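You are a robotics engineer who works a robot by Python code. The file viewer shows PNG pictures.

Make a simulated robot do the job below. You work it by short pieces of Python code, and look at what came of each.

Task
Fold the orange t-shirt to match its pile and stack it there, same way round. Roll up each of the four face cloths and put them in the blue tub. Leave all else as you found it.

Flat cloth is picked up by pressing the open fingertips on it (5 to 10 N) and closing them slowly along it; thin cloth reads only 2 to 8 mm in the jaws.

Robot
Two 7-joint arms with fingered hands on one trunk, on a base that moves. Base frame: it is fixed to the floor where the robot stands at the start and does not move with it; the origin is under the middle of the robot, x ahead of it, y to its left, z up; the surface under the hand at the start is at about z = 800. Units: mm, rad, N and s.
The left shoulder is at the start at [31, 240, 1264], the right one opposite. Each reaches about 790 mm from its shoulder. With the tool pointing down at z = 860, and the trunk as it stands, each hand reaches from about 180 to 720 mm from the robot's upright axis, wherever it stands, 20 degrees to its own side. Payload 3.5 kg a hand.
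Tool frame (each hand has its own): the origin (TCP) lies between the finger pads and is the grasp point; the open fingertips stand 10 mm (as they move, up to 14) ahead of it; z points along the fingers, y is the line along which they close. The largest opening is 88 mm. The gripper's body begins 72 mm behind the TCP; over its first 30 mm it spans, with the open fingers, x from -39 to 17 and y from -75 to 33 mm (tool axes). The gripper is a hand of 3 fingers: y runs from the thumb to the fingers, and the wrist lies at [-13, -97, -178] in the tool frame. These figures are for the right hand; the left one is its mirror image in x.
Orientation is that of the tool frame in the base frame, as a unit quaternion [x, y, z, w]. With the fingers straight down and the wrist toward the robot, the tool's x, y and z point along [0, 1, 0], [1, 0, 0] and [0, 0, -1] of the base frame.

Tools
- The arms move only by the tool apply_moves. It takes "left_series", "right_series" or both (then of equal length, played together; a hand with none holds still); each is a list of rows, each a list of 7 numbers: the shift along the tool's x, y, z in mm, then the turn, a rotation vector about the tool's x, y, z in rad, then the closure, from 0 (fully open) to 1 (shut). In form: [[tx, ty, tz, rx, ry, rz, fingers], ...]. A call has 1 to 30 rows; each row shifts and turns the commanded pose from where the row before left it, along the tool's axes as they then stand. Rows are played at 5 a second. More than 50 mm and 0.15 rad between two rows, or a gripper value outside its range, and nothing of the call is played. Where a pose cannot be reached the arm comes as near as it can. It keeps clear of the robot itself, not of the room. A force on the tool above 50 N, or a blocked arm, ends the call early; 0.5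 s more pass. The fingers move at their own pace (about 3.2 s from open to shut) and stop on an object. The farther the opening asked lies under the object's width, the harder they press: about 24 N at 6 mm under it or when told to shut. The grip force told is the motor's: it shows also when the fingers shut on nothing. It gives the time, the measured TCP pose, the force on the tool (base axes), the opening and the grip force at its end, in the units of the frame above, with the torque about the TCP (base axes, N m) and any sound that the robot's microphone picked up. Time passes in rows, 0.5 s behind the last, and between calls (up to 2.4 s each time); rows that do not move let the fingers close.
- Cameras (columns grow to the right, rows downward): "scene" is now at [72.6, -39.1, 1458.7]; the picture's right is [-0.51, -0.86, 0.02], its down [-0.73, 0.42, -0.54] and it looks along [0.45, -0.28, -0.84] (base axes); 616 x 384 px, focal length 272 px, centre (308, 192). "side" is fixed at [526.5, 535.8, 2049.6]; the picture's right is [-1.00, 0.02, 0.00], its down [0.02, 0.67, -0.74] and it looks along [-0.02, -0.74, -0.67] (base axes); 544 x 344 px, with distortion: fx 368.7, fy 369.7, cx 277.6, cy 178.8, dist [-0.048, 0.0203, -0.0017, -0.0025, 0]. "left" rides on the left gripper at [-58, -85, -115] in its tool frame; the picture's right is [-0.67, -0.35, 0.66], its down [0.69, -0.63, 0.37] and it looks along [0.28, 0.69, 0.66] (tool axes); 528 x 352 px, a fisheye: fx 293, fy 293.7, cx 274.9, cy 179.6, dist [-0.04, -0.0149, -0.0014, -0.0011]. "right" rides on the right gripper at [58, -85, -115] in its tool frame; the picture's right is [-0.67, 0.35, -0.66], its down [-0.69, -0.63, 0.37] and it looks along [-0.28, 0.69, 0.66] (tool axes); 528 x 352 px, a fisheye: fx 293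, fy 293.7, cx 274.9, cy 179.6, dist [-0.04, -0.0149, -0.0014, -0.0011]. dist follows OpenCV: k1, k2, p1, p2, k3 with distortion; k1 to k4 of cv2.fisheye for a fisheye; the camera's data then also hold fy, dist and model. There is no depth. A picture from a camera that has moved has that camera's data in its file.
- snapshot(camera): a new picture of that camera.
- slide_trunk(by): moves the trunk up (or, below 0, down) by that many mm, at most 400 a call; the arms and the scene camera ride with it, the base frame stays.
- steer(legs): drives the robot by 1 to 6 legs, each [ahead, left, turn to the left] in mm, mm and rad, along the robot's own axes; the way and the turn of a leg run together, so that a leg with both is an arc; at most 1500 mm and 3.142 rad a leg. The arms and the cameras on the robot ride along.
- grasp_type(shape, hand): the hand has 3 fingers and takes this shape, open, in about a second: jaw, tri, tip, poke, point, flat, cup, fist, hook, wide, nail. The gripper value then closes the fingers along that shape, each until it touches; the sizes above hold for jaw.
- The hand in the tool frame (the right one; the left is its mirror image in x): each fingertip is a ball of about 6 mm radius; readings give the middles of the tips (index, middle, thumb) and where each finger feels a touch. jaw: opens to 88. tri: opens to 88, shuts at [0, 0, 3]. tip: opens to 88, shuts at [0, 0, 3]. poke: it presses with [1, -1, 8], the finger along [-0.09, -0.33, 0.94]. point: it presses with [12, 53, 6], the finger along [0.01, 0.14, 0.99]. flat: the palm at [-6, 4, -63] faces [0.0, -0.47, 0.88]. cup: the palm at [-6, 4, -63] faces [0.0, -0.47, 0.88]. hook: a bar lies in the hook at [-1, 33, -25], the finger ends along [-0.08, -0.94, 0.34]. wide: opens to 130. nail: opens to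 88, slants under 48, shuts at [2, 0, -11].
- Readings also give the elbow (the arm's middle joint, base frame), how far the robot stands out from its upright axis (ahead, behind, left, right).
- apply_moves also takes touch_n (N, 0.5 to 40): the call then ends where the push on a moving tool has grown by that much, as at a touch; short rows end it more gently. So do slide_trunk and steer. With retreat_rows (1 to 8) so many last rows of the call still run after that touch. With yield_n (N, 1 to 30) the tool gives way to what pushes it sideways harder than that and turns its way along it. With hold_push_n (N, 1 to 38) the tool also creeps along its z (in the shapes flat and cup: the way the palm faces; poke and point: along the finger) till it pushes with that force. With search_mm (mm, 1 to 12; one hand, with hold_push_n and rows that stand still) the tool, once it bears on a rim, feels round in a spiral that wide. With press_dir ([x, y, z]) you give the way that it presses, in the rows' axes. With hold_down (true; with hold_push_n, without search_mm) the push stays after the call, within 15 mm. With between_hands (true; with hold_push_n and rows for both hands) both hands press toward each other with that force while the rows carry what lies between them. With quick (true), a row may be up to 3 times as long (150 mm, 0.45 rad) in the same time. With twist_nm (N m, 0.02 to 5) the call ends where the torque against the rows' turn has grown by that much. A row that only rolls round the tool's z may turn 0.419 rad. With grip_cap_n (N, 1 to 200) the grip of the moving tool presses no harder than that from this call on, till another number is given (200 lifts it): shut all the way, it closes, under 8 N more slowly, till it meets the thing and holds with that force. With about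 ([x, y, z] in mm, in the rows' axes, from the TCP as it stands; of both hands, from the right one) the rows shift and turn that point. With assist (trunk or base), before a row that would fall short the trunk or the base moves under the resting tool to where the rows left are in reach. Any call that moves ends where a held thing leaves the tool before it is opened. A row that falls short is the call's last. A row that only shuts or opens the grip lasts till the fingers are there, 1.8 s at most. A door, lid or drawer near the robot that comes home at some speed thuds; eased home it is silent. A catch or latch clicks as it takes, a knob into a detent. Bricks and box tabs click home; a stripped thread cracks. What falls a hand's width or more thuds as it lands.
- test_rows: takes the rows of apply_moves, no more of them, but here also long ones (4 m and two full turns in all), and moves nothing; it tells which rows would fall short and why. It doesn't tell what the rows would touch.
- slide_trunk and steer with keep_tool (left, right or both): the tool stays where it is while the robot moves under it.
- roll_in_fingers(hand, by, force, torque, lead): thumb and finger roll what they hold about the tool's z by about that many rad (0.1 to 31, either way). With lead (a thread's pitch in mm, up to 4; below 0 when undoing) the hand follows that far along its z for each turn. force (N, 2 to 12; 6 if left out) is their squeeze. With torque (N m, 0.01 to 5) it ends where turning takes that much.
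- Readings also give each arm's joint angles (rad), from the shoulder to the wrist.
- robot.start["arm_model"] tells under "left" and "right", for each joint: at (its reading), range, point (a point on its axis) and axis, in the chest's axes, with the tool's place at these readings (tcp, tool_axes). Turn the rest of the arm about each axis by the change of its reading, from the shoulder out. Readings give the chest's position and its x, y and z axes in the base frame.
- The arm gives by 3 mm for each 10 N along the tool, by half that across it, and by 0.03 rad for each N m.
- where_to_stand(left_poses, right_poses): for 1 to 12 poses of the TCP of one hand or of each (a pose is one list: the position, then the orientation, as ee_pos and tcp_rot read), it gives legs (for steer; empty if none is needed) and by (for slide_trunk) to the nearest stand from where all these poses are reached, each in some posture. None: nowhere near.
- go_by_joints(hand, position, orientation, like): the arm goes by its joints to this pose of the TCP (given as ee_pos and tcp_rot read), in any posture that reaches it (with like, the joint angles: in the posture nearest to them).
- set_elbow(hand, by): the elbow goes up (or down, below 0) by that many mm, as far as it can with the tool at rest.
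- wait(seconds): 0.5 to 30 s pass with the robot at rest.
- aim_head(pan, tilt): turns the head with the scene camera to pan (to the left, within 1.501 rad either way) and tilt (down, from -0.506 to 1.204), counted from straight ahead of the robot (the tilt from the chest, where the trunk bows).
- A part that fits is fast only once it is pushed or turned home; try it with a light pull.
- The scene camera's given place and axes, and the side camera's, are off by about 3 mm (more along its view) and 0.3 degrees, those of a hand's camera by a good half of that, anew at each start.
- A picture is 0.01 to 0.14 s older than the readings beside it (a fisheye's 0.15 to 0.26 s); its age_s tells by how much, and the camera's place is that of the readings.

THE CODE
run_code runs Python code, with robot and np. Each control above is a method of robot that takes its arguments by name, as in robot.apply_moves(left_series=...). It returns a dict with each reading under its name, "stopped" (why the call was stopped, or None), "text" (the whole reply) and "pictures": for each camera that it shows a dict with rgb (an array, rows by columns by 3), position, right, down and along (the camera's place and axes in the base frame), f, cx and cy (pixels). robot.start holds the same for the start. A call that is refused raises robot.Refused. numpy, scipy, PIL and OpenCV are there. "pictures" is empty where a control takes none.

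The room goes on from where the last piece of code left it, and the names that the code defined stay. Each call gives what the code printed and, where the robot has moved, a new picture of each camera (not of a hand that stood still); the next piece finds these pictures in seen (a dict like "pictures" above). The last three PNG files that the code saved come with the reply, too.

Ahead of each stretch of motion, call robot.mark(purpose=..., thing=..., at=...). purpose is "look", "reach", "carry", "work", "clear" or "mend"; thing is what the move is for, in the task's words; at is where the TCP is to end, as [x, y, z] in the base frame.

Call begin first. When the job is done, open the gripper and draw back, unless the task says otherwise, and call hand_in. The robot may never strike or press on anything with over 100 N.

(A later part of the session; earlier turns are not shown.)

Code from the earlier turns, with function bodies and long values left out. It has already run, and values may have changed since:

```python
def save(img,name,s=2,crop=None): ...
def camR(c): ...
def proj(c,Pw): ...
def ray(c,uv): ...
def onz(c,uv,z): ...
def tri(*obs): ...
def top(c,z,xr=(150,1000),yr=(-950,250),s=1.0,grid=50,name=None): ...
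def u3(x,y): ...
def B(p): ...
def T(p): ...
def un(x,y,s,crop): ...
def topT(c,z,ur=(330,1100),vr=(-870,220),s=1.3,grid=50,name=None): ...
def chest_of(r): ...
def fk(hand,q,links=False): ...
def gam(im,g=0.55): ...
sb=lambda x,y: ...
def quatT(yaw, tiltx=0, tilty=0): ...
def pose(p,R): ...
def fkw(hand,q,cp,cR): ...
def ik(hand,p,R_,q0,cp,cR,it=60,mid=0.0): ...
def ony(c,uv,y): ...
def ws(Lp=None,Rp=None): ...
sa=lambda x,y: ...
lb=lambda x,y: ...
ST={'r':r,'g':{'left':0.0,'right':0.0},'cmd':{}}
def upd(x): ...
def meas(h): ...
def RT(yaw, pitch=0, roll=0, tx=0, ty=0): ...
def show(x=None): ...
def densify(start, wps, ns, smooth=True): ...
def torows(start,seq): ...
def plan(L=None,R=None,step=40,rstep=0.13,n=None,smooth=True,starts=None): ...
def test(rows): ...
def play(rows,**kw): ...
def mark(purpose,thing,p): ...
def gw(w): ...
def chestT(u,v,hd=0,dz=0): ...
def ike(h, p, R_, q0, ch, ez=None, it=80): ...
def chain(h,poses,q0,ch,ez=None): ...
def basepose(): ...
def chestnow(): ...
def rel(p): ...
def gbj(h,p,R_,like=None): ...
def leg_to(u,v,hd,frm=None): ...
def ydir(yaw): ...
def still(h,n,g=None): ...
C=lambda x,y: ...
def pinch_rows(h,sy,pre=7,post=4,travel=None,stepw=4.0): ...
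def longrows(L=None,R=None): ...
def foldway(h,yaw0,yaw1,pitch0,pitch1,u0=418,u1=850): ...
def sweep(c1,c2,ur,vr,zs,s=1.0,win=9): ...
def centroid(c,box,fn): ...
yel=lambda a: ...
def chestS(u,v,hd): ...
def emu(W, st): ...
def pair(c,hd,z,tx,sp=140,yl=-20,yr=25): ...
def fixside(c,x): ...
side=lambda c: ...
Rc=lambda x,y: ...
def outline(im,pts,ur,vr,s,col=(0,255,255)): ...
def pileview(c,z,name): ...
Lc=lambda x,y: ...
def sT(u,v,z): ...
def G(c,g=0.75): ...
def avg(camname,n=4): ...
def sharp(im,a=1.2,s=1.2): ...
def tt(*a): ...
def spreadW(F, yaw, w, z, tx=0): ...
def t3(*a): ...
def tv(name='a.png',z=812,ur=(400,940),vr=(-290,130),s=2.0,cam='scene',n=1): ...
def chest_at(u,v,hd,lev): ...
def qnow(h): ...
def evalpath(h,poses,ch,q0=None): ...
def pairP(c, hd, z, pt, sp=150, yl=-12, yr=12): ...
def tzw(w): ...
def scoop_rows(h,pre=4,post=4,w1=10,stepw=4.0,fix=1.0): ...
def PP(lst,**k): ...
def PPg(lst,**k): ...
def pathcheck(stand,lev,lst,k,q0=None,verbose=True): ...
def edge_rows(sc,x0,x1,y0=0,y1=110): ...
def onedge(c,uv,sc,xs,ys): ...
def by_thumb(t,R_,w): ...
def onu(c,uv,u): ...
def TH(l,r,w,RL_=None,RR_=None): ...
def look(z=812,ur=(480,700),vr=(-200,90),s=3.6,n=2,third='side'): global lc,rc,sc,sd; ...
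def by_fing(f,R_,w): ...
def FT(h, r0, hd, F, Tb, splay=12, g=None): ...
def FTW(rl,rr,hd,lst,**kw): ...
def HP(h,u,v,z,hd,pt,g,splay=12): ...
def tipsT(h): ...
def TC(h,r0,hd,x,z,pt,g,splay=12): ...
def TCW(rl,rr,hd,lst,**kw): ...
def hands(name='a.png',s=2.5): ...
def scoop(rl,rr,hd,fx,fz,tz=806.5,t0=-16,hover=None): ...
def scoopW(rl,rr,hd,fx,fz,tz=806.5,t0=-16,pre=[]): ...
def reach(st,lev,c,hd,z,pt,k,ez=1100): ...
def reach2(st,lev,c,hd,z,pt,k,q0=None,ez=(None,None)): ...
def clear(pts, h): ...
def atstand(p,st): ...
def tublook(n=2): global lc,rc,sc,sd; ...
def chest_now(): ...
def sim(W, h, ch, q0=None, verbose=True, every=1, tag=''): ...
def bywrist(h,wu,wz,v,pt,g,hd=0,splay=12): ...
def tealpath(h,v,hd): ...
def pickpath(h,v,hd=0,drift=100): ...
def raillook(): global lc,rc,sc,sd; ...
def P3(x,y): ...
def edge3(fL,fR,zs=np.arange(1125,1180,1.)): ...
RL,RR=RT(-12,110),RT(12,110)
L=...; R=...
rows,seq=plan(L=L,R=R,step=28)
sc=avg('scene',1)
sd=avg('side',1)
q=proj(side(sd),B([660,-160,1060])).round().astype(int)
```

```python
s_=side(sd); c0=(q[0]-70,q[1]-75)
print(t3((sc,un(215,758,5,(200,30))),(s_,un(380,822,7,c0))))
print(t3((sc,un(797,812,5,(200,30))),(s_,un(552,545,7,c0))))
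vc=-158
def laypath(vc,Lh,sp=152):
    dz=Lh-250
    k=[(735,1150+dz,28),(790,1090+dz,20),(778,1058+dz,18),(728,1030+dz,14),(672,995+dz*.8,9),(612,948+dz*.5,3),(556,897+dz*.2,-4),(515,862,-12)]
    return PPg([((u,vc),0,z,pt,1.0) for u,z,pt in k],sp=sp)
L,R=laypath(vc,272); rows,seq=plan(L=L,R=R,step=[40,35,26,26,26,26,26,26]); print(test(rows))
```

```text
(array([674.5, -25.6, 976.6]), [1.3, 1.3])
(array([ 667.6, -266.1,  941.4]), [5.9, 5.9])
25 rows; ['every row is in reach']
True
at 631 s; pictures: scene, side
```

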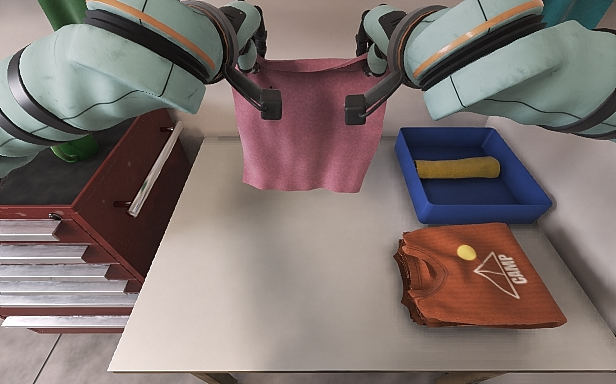

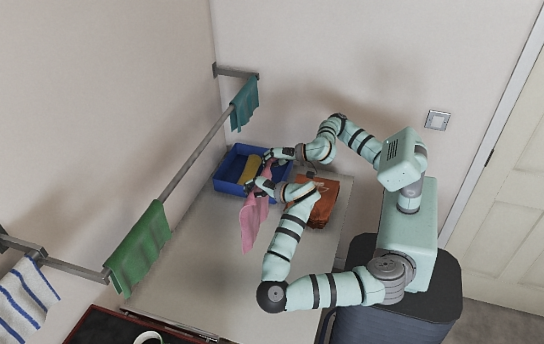

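```python
def laypath(vc,Lh,sp=152,ue=490):
    dz=Lh-250; du=ue-505
    k=[(725,1150+dz,28),(778,1090+dz,20),(766,1056+dz,18),(720+du,1030+dz,14),(668+du,997+dz*.8,9),(610+du,950+dz*.5,3),(552+du,897+dz*.2,-4),(ue+4,862,-14),(ue-2,840,-32),(ue+3,825,-50)]
    return PPg([((u,vc),0,z,pt,1.0) for u,z,pt in k],sp=sp)
L,R=laypath(vc,252); rows,seq=plan(L=L,R=R,step=[40,35,26,26,26,26,26,26,12,8]); 
if test(rows):
    mark('work','pink face cloth',(493,vc,825))
    show(play(rows))
    look(ur=(440,760),vr=(-300,-10)); hands('a.png',2.2)
```

```text
30 rows; ['every row is in reach']
t 637.7 stopped: None
left p [492.5 -85.2 825.5] y [ 0.63 -0.21 -0.75] z [-0.77  0.   -0.64] F [-0.7 -4.8  1. ] w 6.4 f 16.1 elb [ 440.  204. 1034.] q [0.993, 0.675, -1.105, 1.766, 1.916, -1.834, 1.618]
right p [ 493.1 -236.1  825. ] y [ 0.63  0.21 -0.75] z [-0.76  0.   -0.64] F [-1.2  2.2 -1.7] w 5.5 f 16.3 elb [ 450. -528. 1057.] q [1.079, 0.721, -1.22, 1.77, 1.923, -1.696, 1.569]
base [ 140. -156.] 0.1 chest [ 151. -159. 1172.] [0.9378, -0.327, -0.1166] [-248.0, 206.0] [480.0, 260.0, 430.0, 430.0]
  > left joints allow a turn about the tool's z of: [1.745, -1.571]
  > right joints allow a turn about the tool's z of: [1.571, -1.745]
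at 638 s; pictures: scene, right, left, side, b.png, c.png, a.png
```

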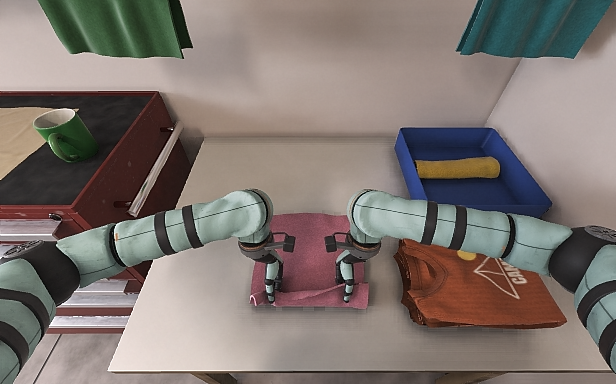

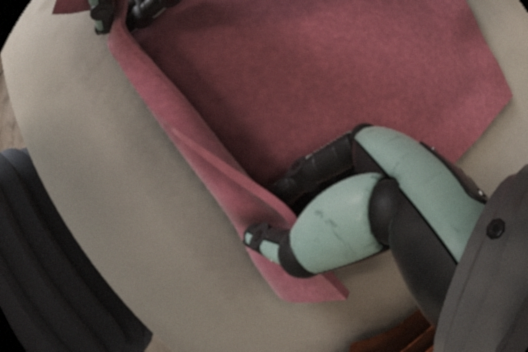

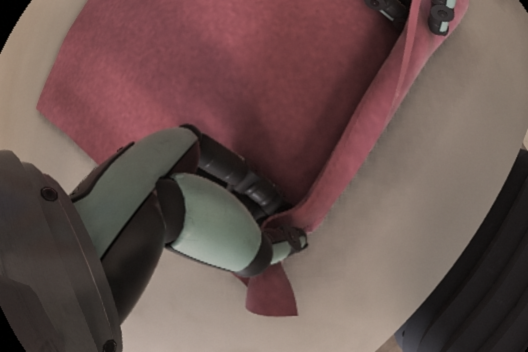

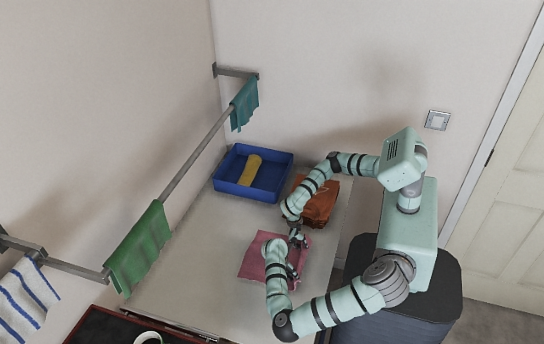

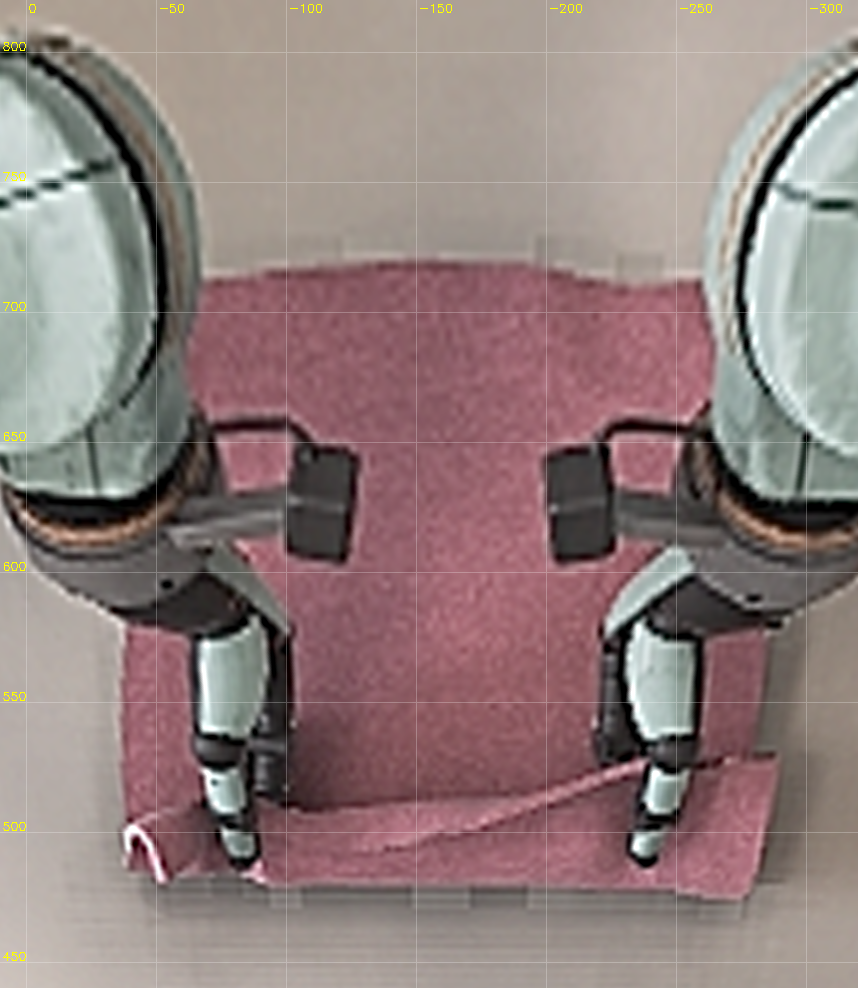

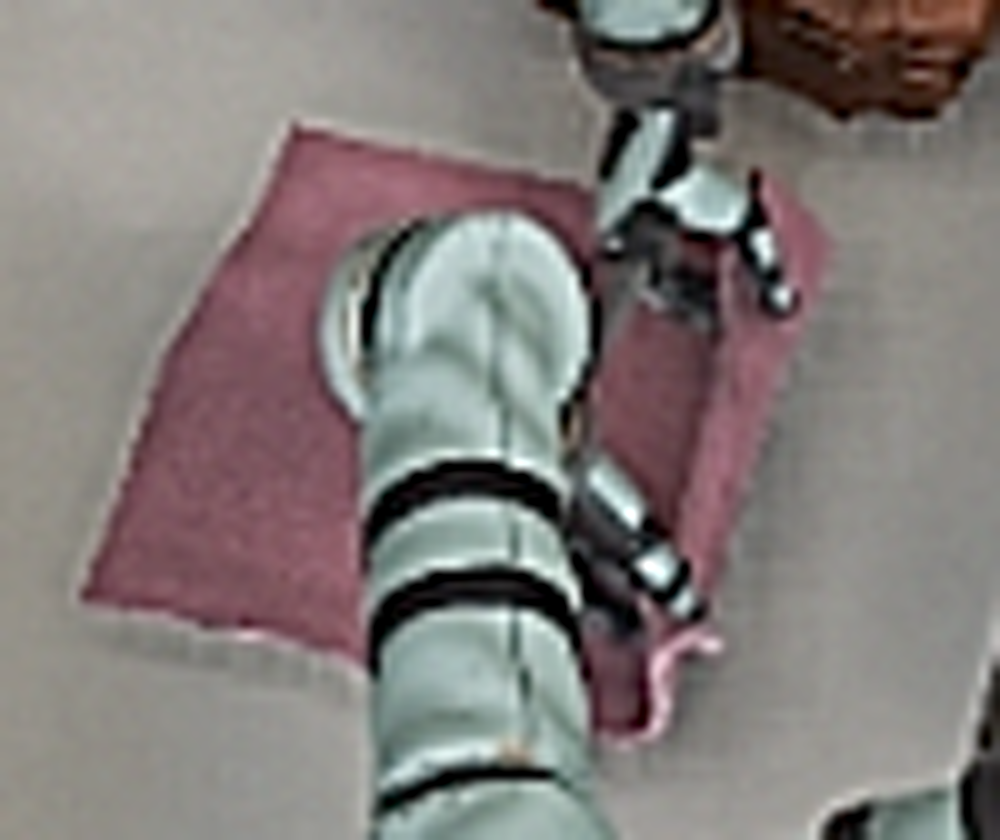

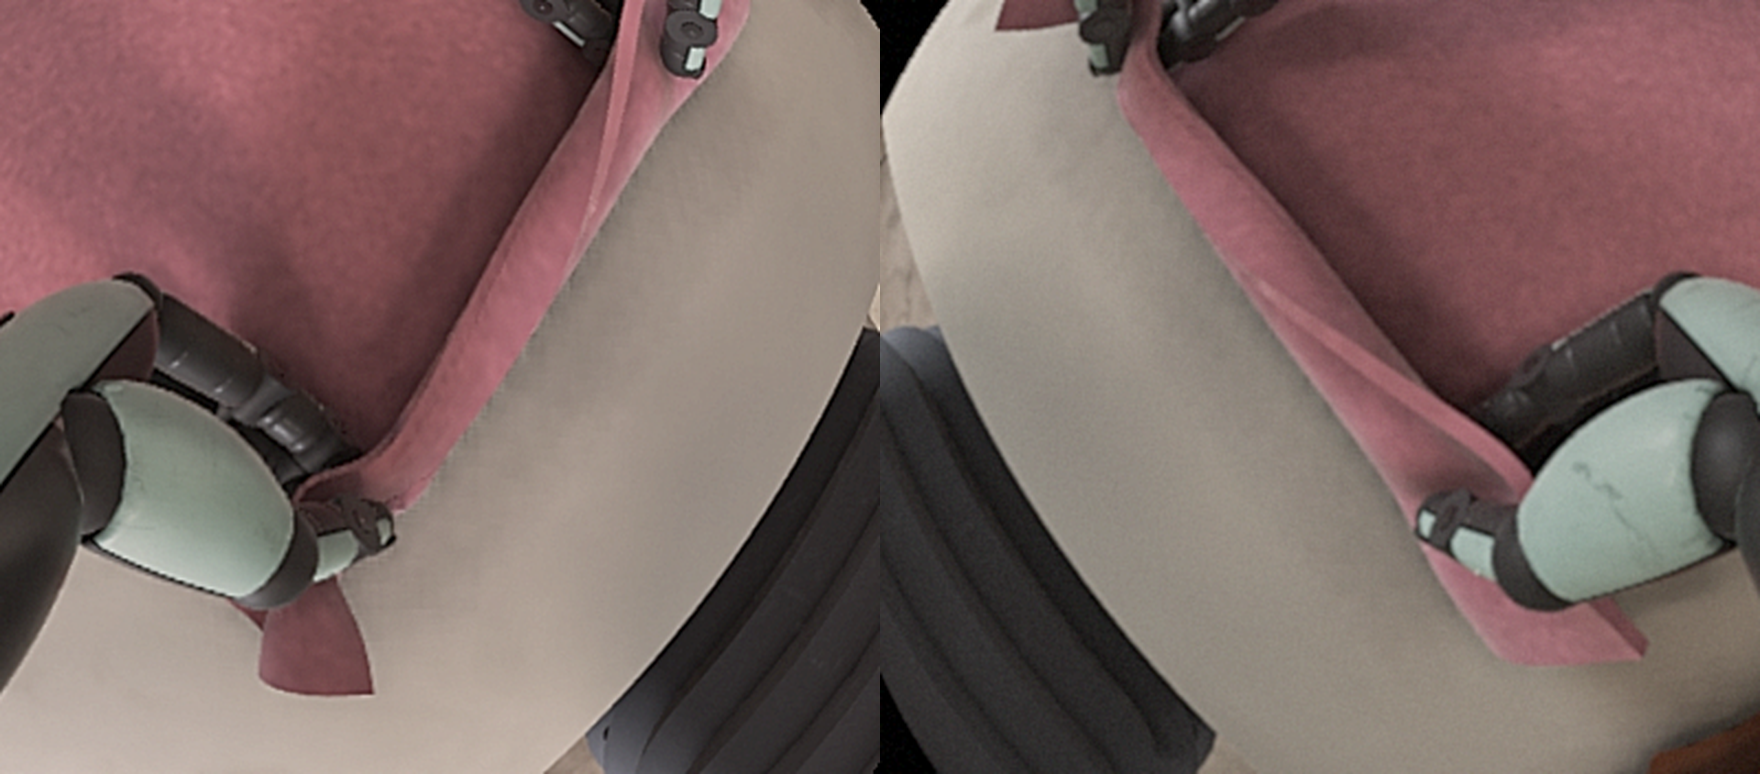

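```python
L,R=PPg([((503,-160),0,829,-63,1.0),((512,-160),0,834,-76,1.0)],sp=151)
rows,seq=plan(L=L,R=R,n=[2,2])
if test(rows):
    mark('work','pink face cloth',(512,-160,834))
    show(play(rows))
    look(ur=(440,760),vr=(-300,-10)); hands('a.png',2.2)
```

```text
4 rows; ['every row is in reach']
t 639.0 stopped: None
left p [512.3 -84.6 835.2] y [ 0.24 -0.21 -0.95] z [-0.97 -0.01 -0.24] F [-1.5 -3.6  5.1] w 4.6 f 15.7 elb [ 466.  151. 1040.] q [1.11, 0.515, -1.168, 1.222, 2.475, -2.093, 1.47]
right p [ 512.  -235.7  834.9] y [ 0.24  0.22 -0.95] z [-0.97  0.   -0.24] F [-3.7  3.1  1.5] w 4.9 f 16.0 elb [ 473. -470. 1058.] q [1.178, 0.538, -1.292, 1.218, 2.517, -1.988, 1.379]
base [ 140. -156.] 0.1 chest [ 151. -159. 1172.] [0.9378, -0.327, -0.1164] [-248.0, 206.0] [570.0, 260.0, 380.0, 380.0]
  > left joints allow a turn about the tool's z of: [1.222, -0.873]
  > right joints allow a turn about the tool's z of: [0.873, -1.222]
at 639 s; pictures: scene, right, left, side, b.png, c.png, a.png
```

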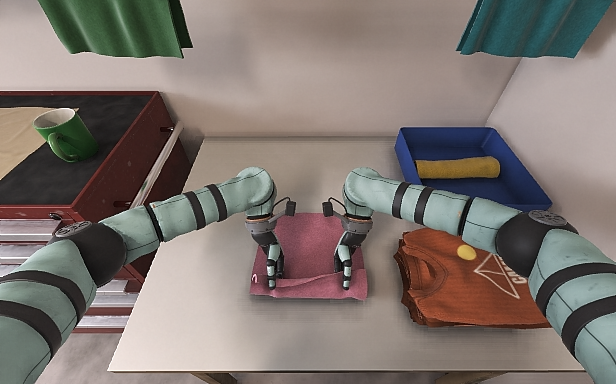

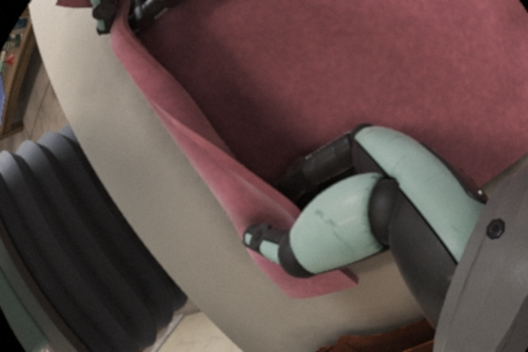

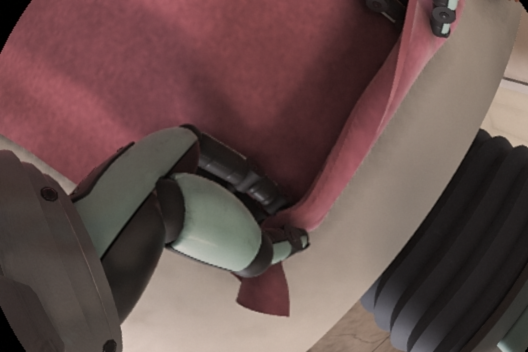

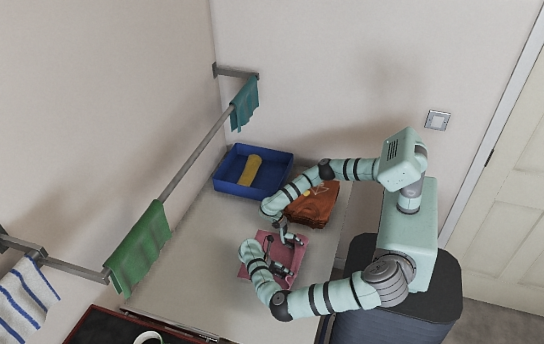

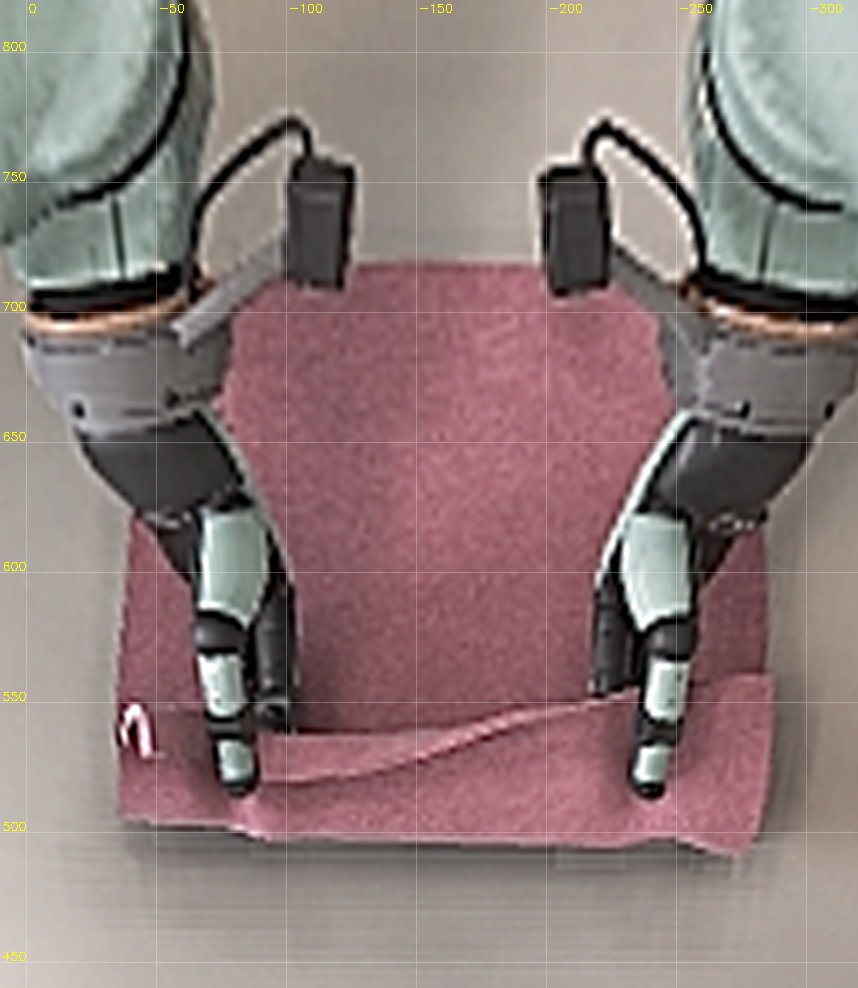

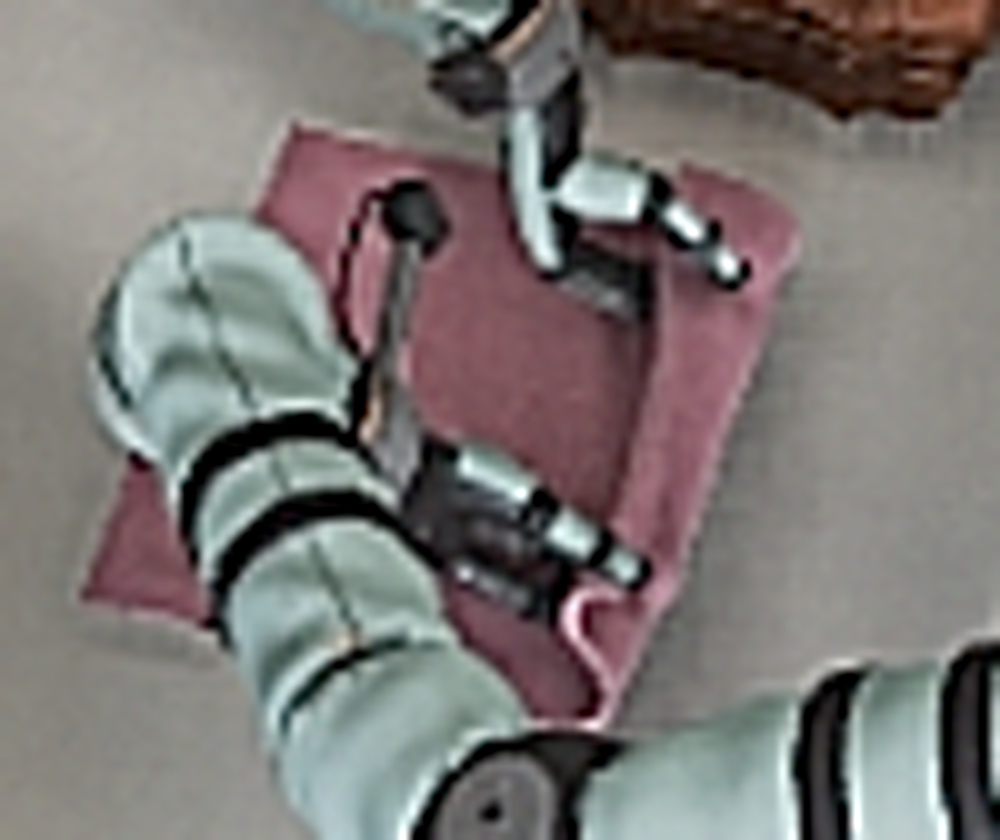

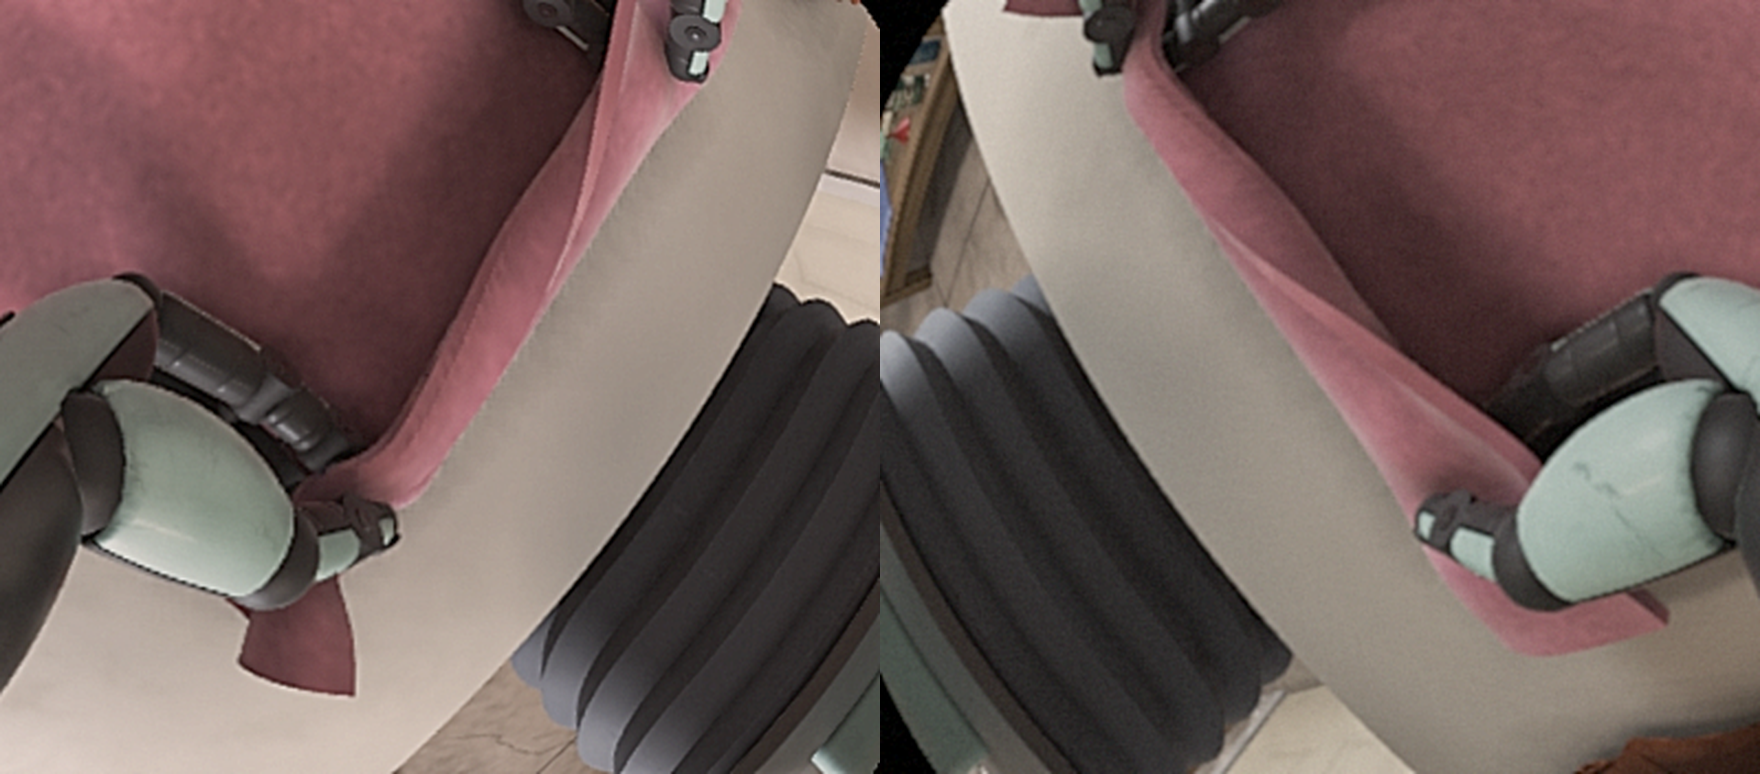

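```python
rl,rr=(495,-85),(495,-235)
# finger ball now about (x=17,z=826), thumb (13,843)
L,R=FTW(rl,rr,0,[((18,826),(10,855)),((36,822),(24,850)),((62,822),(38,850))])
rows,seq=plan(L=L,R=R,n=[4,3,3])
if test(rows):
    mark('clear','pink face cloth',(545,-160,836))
    show(play(rows))
    look(ur=(440,760),vr=(-300,-10)); hands('a.png',2.2)
```

```text
10 rows; ['every row is in reach']
t 642.2 stopped: None
left p [547.3 -85.6 836.1] y [ 0.63 -0.21 -0.75] z [-0.76  0.01 -0.65] F [-1.8 -2.3  0.3] w 26.7 f 0.0 elb [ 460.  182. 1049.] q [1.086, 0.62, -1.086, 1.543, 1.984, -1.864, 1.491]
right p [ 547.6 -235.8  835.7] y [ 0.63  0.2  -0.75] z [-0.76 -0.   -0.65] F [-0.8  1.  -1.7] w 27.0 f 0.1 elb [ 466. -505. 1070.] q [1.159, 0.661, -1.203, 1.548, 2.009, -1.737, 1.44]
base [ 140. -156.] 0.1 chest [ 151. -159. 1172.] [0.9378, -0.327, -0.1165] [-248.0, 206.0] [540.0, 260.0, 410.0, 410.0]
  > left joints allow a turn about the tool's z of: [1.745, -1.396]
  > right joints allow a turn about the tool's z of: [1.396, -1.745]
at 642 s; pictures: scene, right, left, side, b.png, c.png, a.png
```

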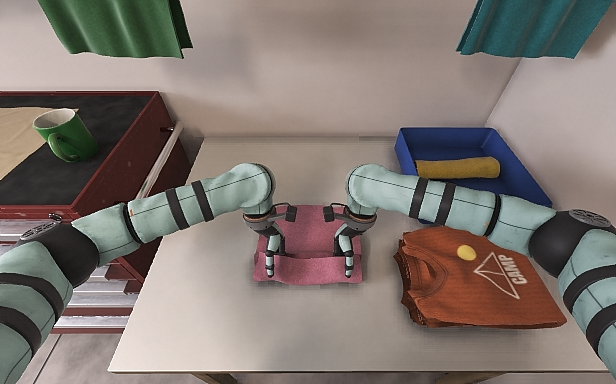

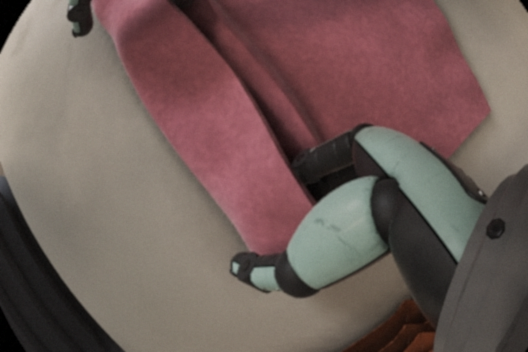

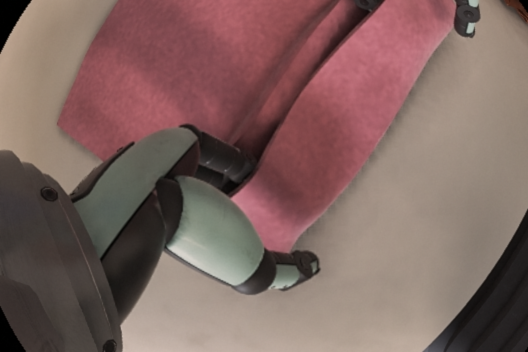

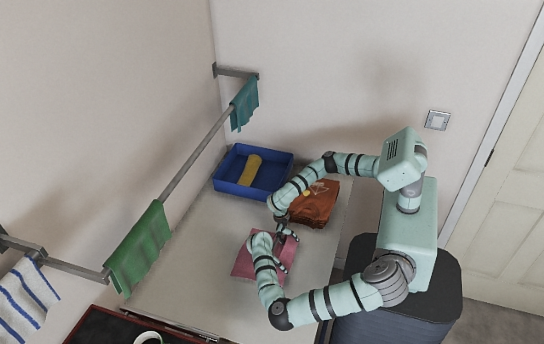

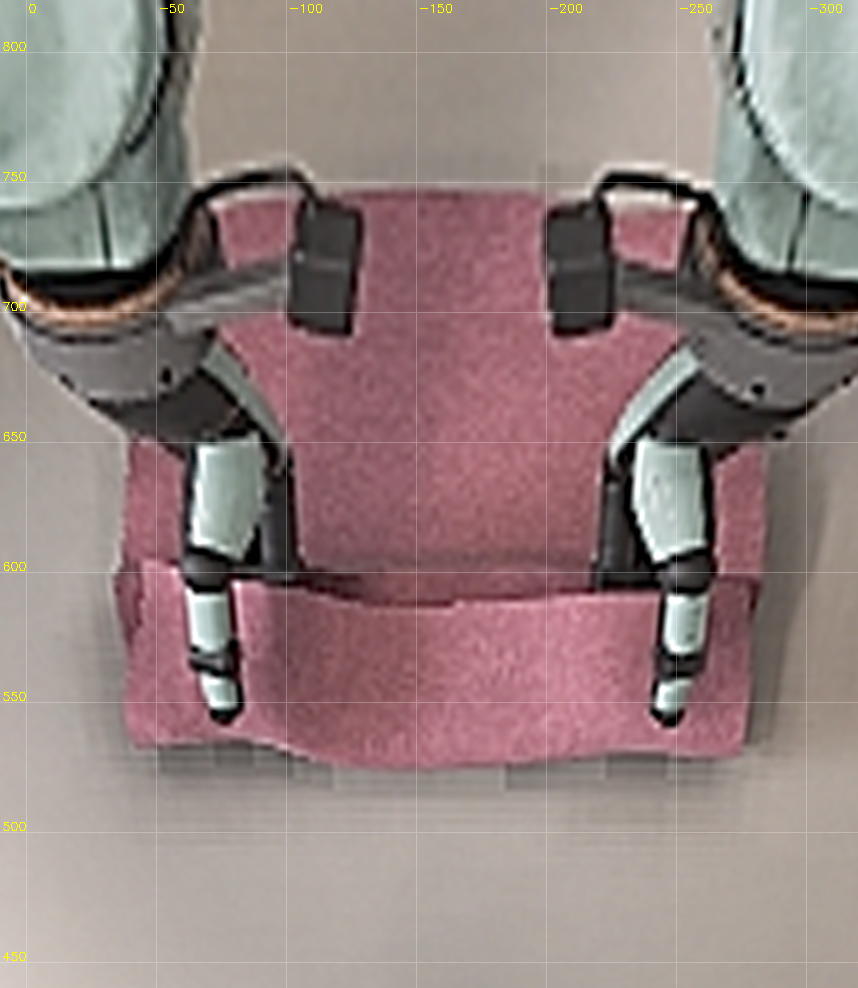

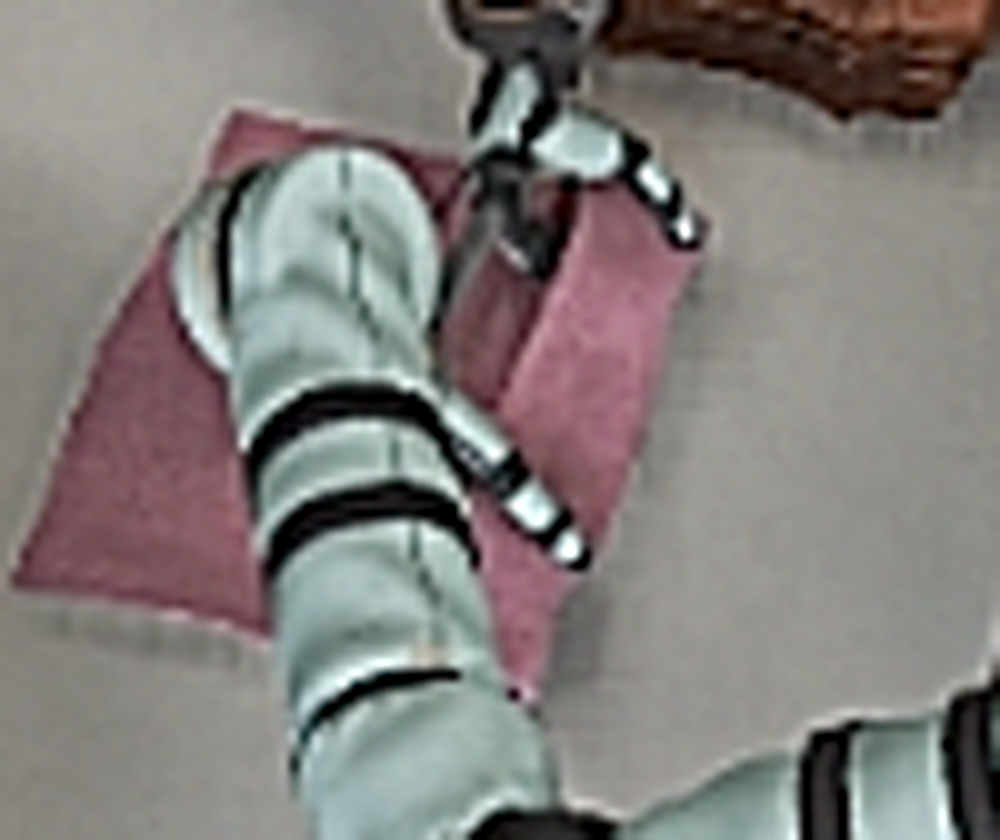

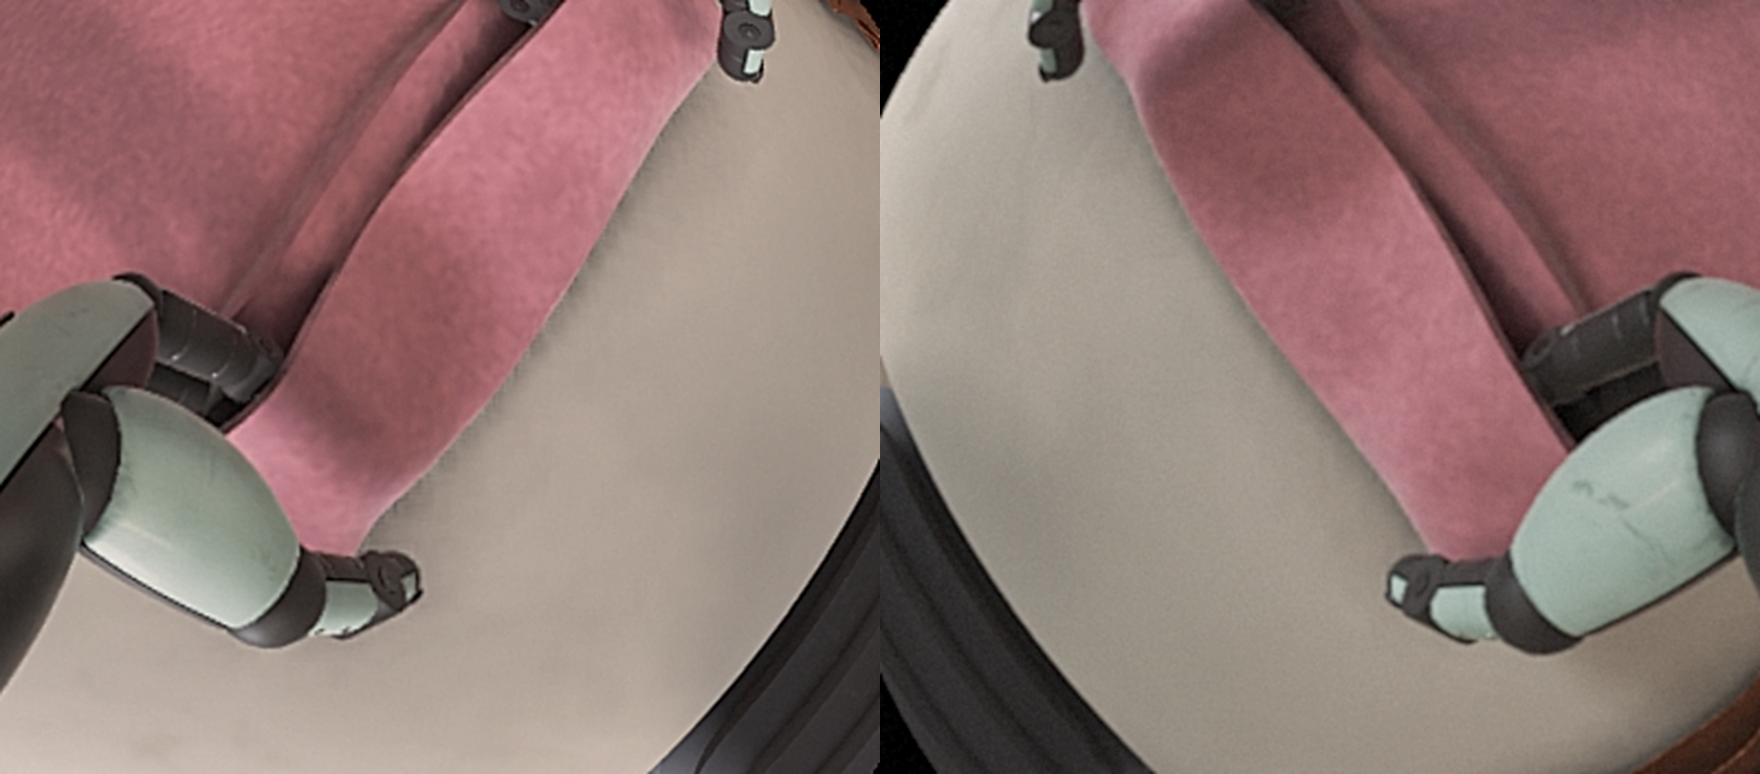

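```python
L,R=FTW(rl,rr,0,[((64,822),(50,838)),((64,822),(52,835),1.0),((64,822),(52,835),1.0),((34,821),(21,833),1.0)])
rows,seq=plan(L=L,R=R,n=[3,1,2,4],smooth=False)
if test(rows):
    mark('work','pink face cloth',(525,-160,829))
    show(play(rows))
    look(ur=(440,760),vr=(-300,-10)); hands('a.png',2.2)
```

```text
10 rows; ['every row is in reach']
t 644.8 stopped: None
left p [524.3 -85.1 829. ] y [ 0.72 -0.21 -0.66] z [-0.68 -0.   -0.74] F [ 0.7 -1.9 -0.9] w 0.0 f 16.0 elb [ 444.  204. 1037.] q [1.009, 0.677, -1.075, 1.759, 1.805, -1.806, 1.59]
right p [ 525.5 -235.1  829.3] y [ 0.72  0.2  -0.66] z [-0.68 -0.   -0.74] F [-1.9  0.2 -3. ] w 0.0 f 15.5 elb [ 456. -525. 1066.] q [1.119, 0.723, -1.218, 1.758, 1.822, -1.66, 1.555]
base [ 140. -156.] 0.1 chest [ 151. -159. 1172.] [0.9377, -0.327, -0.1172] [-248.0, 206.0] [490.0, 260.0, 430.0, 430.0]
  > left joints allow a turn about the tool's z of: [1.92, -1.571]
  > right joints allow a turn about the tool's z of: [1.571, -1.92]
at 645 s; pictures: scene, right, left, side, b.png, c.png, a.png
```

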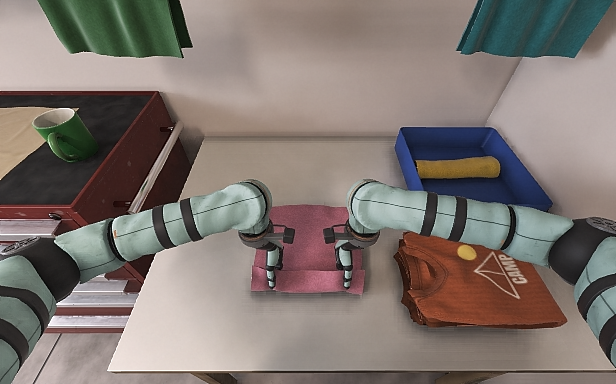

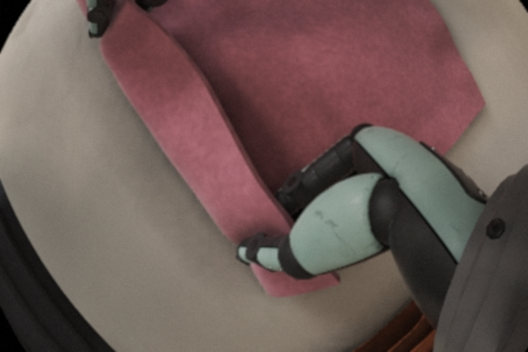

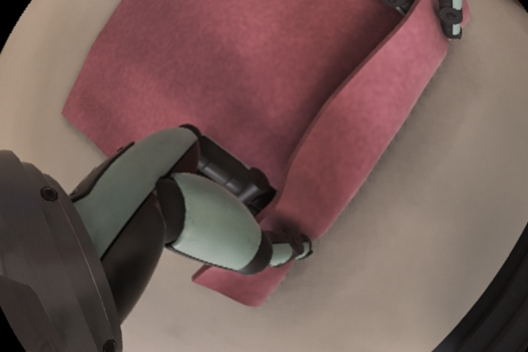

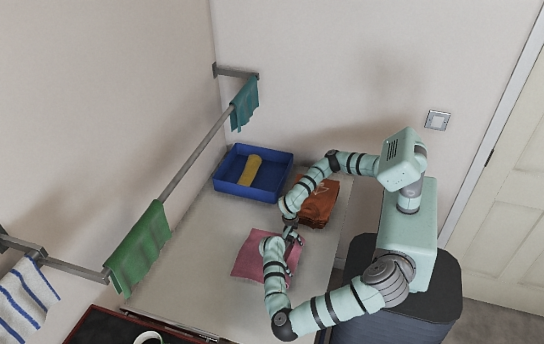

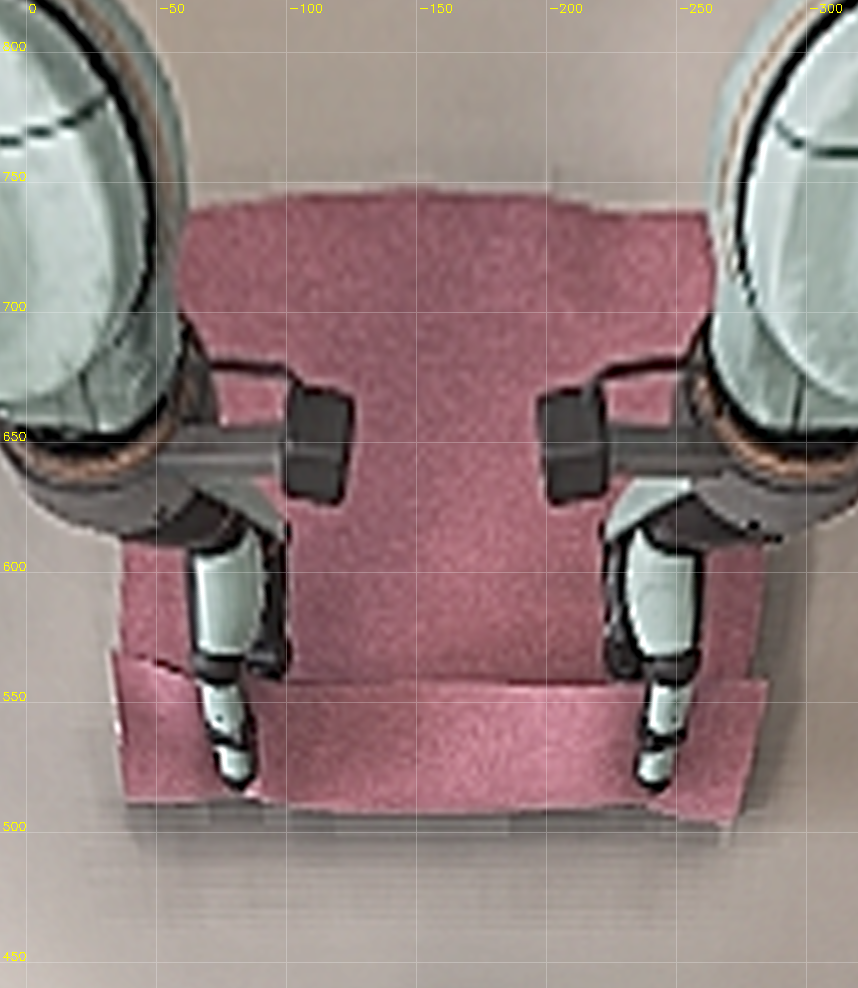

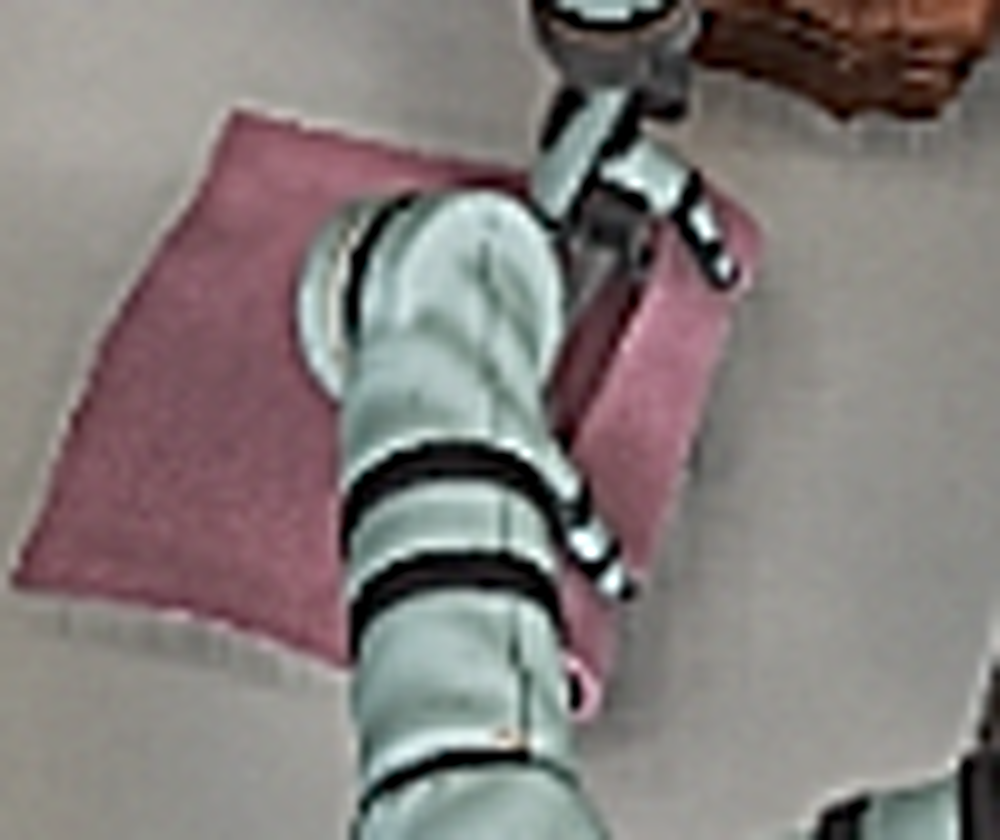

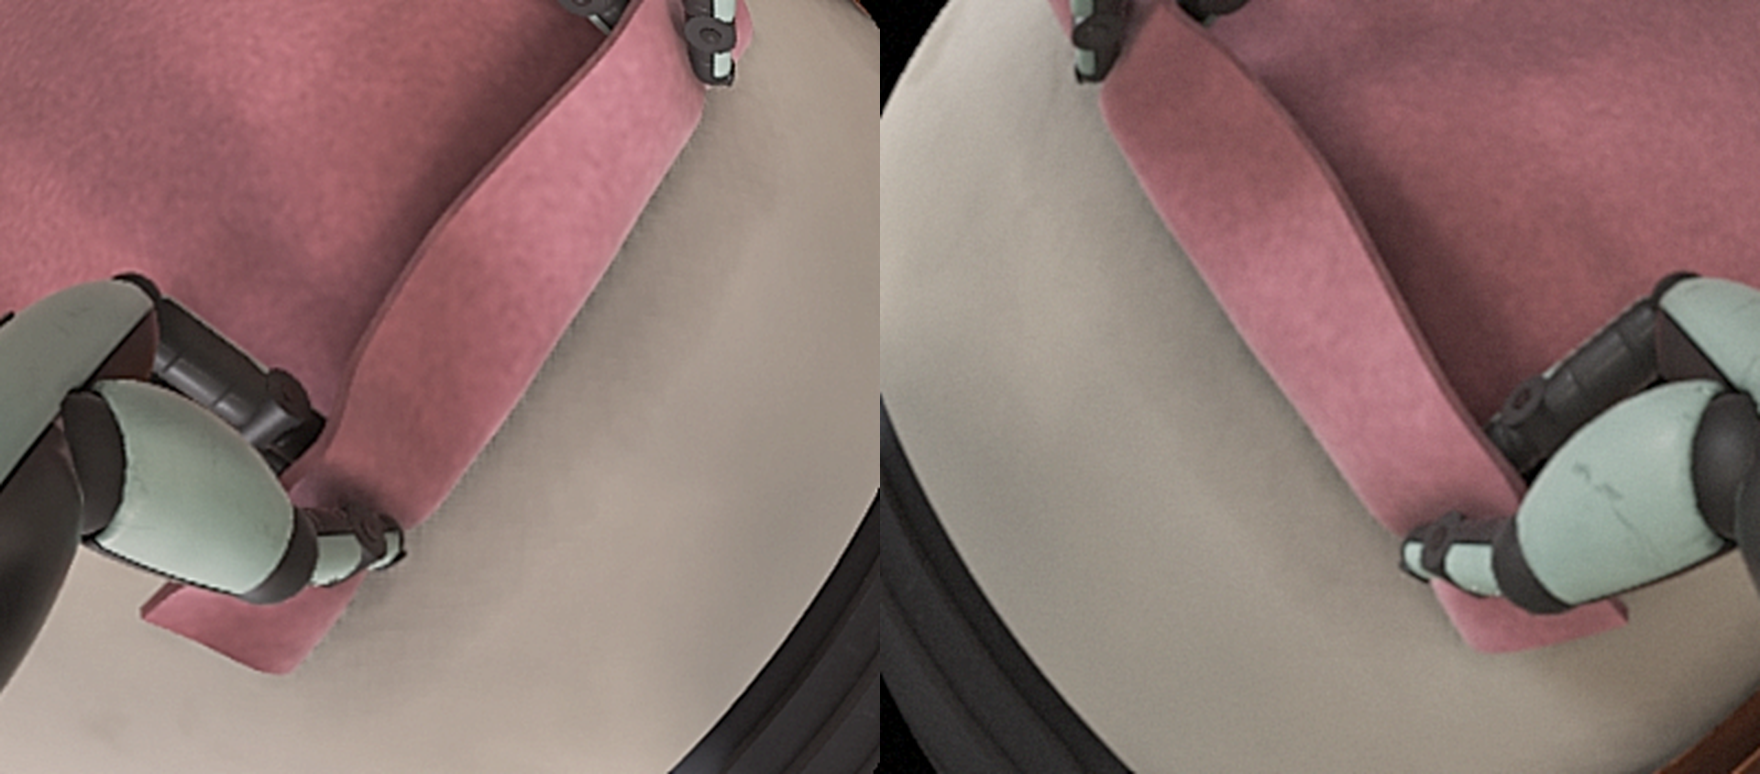

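```python
L,R=FTW(rl,rr,0,[((41,818),(22,831)),((56,818),(29,833)),((70,823),(33,836)),((66,852),(20,850)),((45,848),(-4,835))])
rows,seq=plan(L=L,R=R,n=[3,2,2,3,3])
if test(rows):
    mark('clear','pink face cloth',(515,-160,842))
    show(play(rows))
    look(ur=(440,760),vr=(-300,-10)); hands('a.png',2.2)
```

```text
13 rows; ['every row is in reach']
t 648.2 stopped: None
left p [515.2 -84.5 845.1] y [ 0.95 -0.21  0.25] z [ 0.26 -0.01 -0.97] F [ 0.9 -0.2  0.9] w 38.9 f 0.0 elb [377. 237. 981.] q [0.728, 0.726, -1.278, 2.34, 0.49, -1.908, 1.969]
right p [ 514.7 -235.8  844.4] y [0.95 0.21 0.25] z [ 0.25  0.   -0.97] F [-1.8  1.2  0.2] w 40.0 f 0.0 elb [ 399. -555. 1006.] q [0.846, 0.757, -1.391, 2.344, 0.534, -1.918, 2.091]
base [ 140. -156.] 0.1 chest [ 150. -159. 1172.] [0.9378, -0.3271, -0.1163] [-248.0, 206.0] [420.0, 260.0, 460.0, 460.0]
  > left joints allow a turn about the tool's z of: [3.142, -1.222]
  > right joints allow a turn about the tool's z of: [1.222, -3.142]
at 648 s; pictures: scene, right, left, side, b.png, c.png, a.png
```

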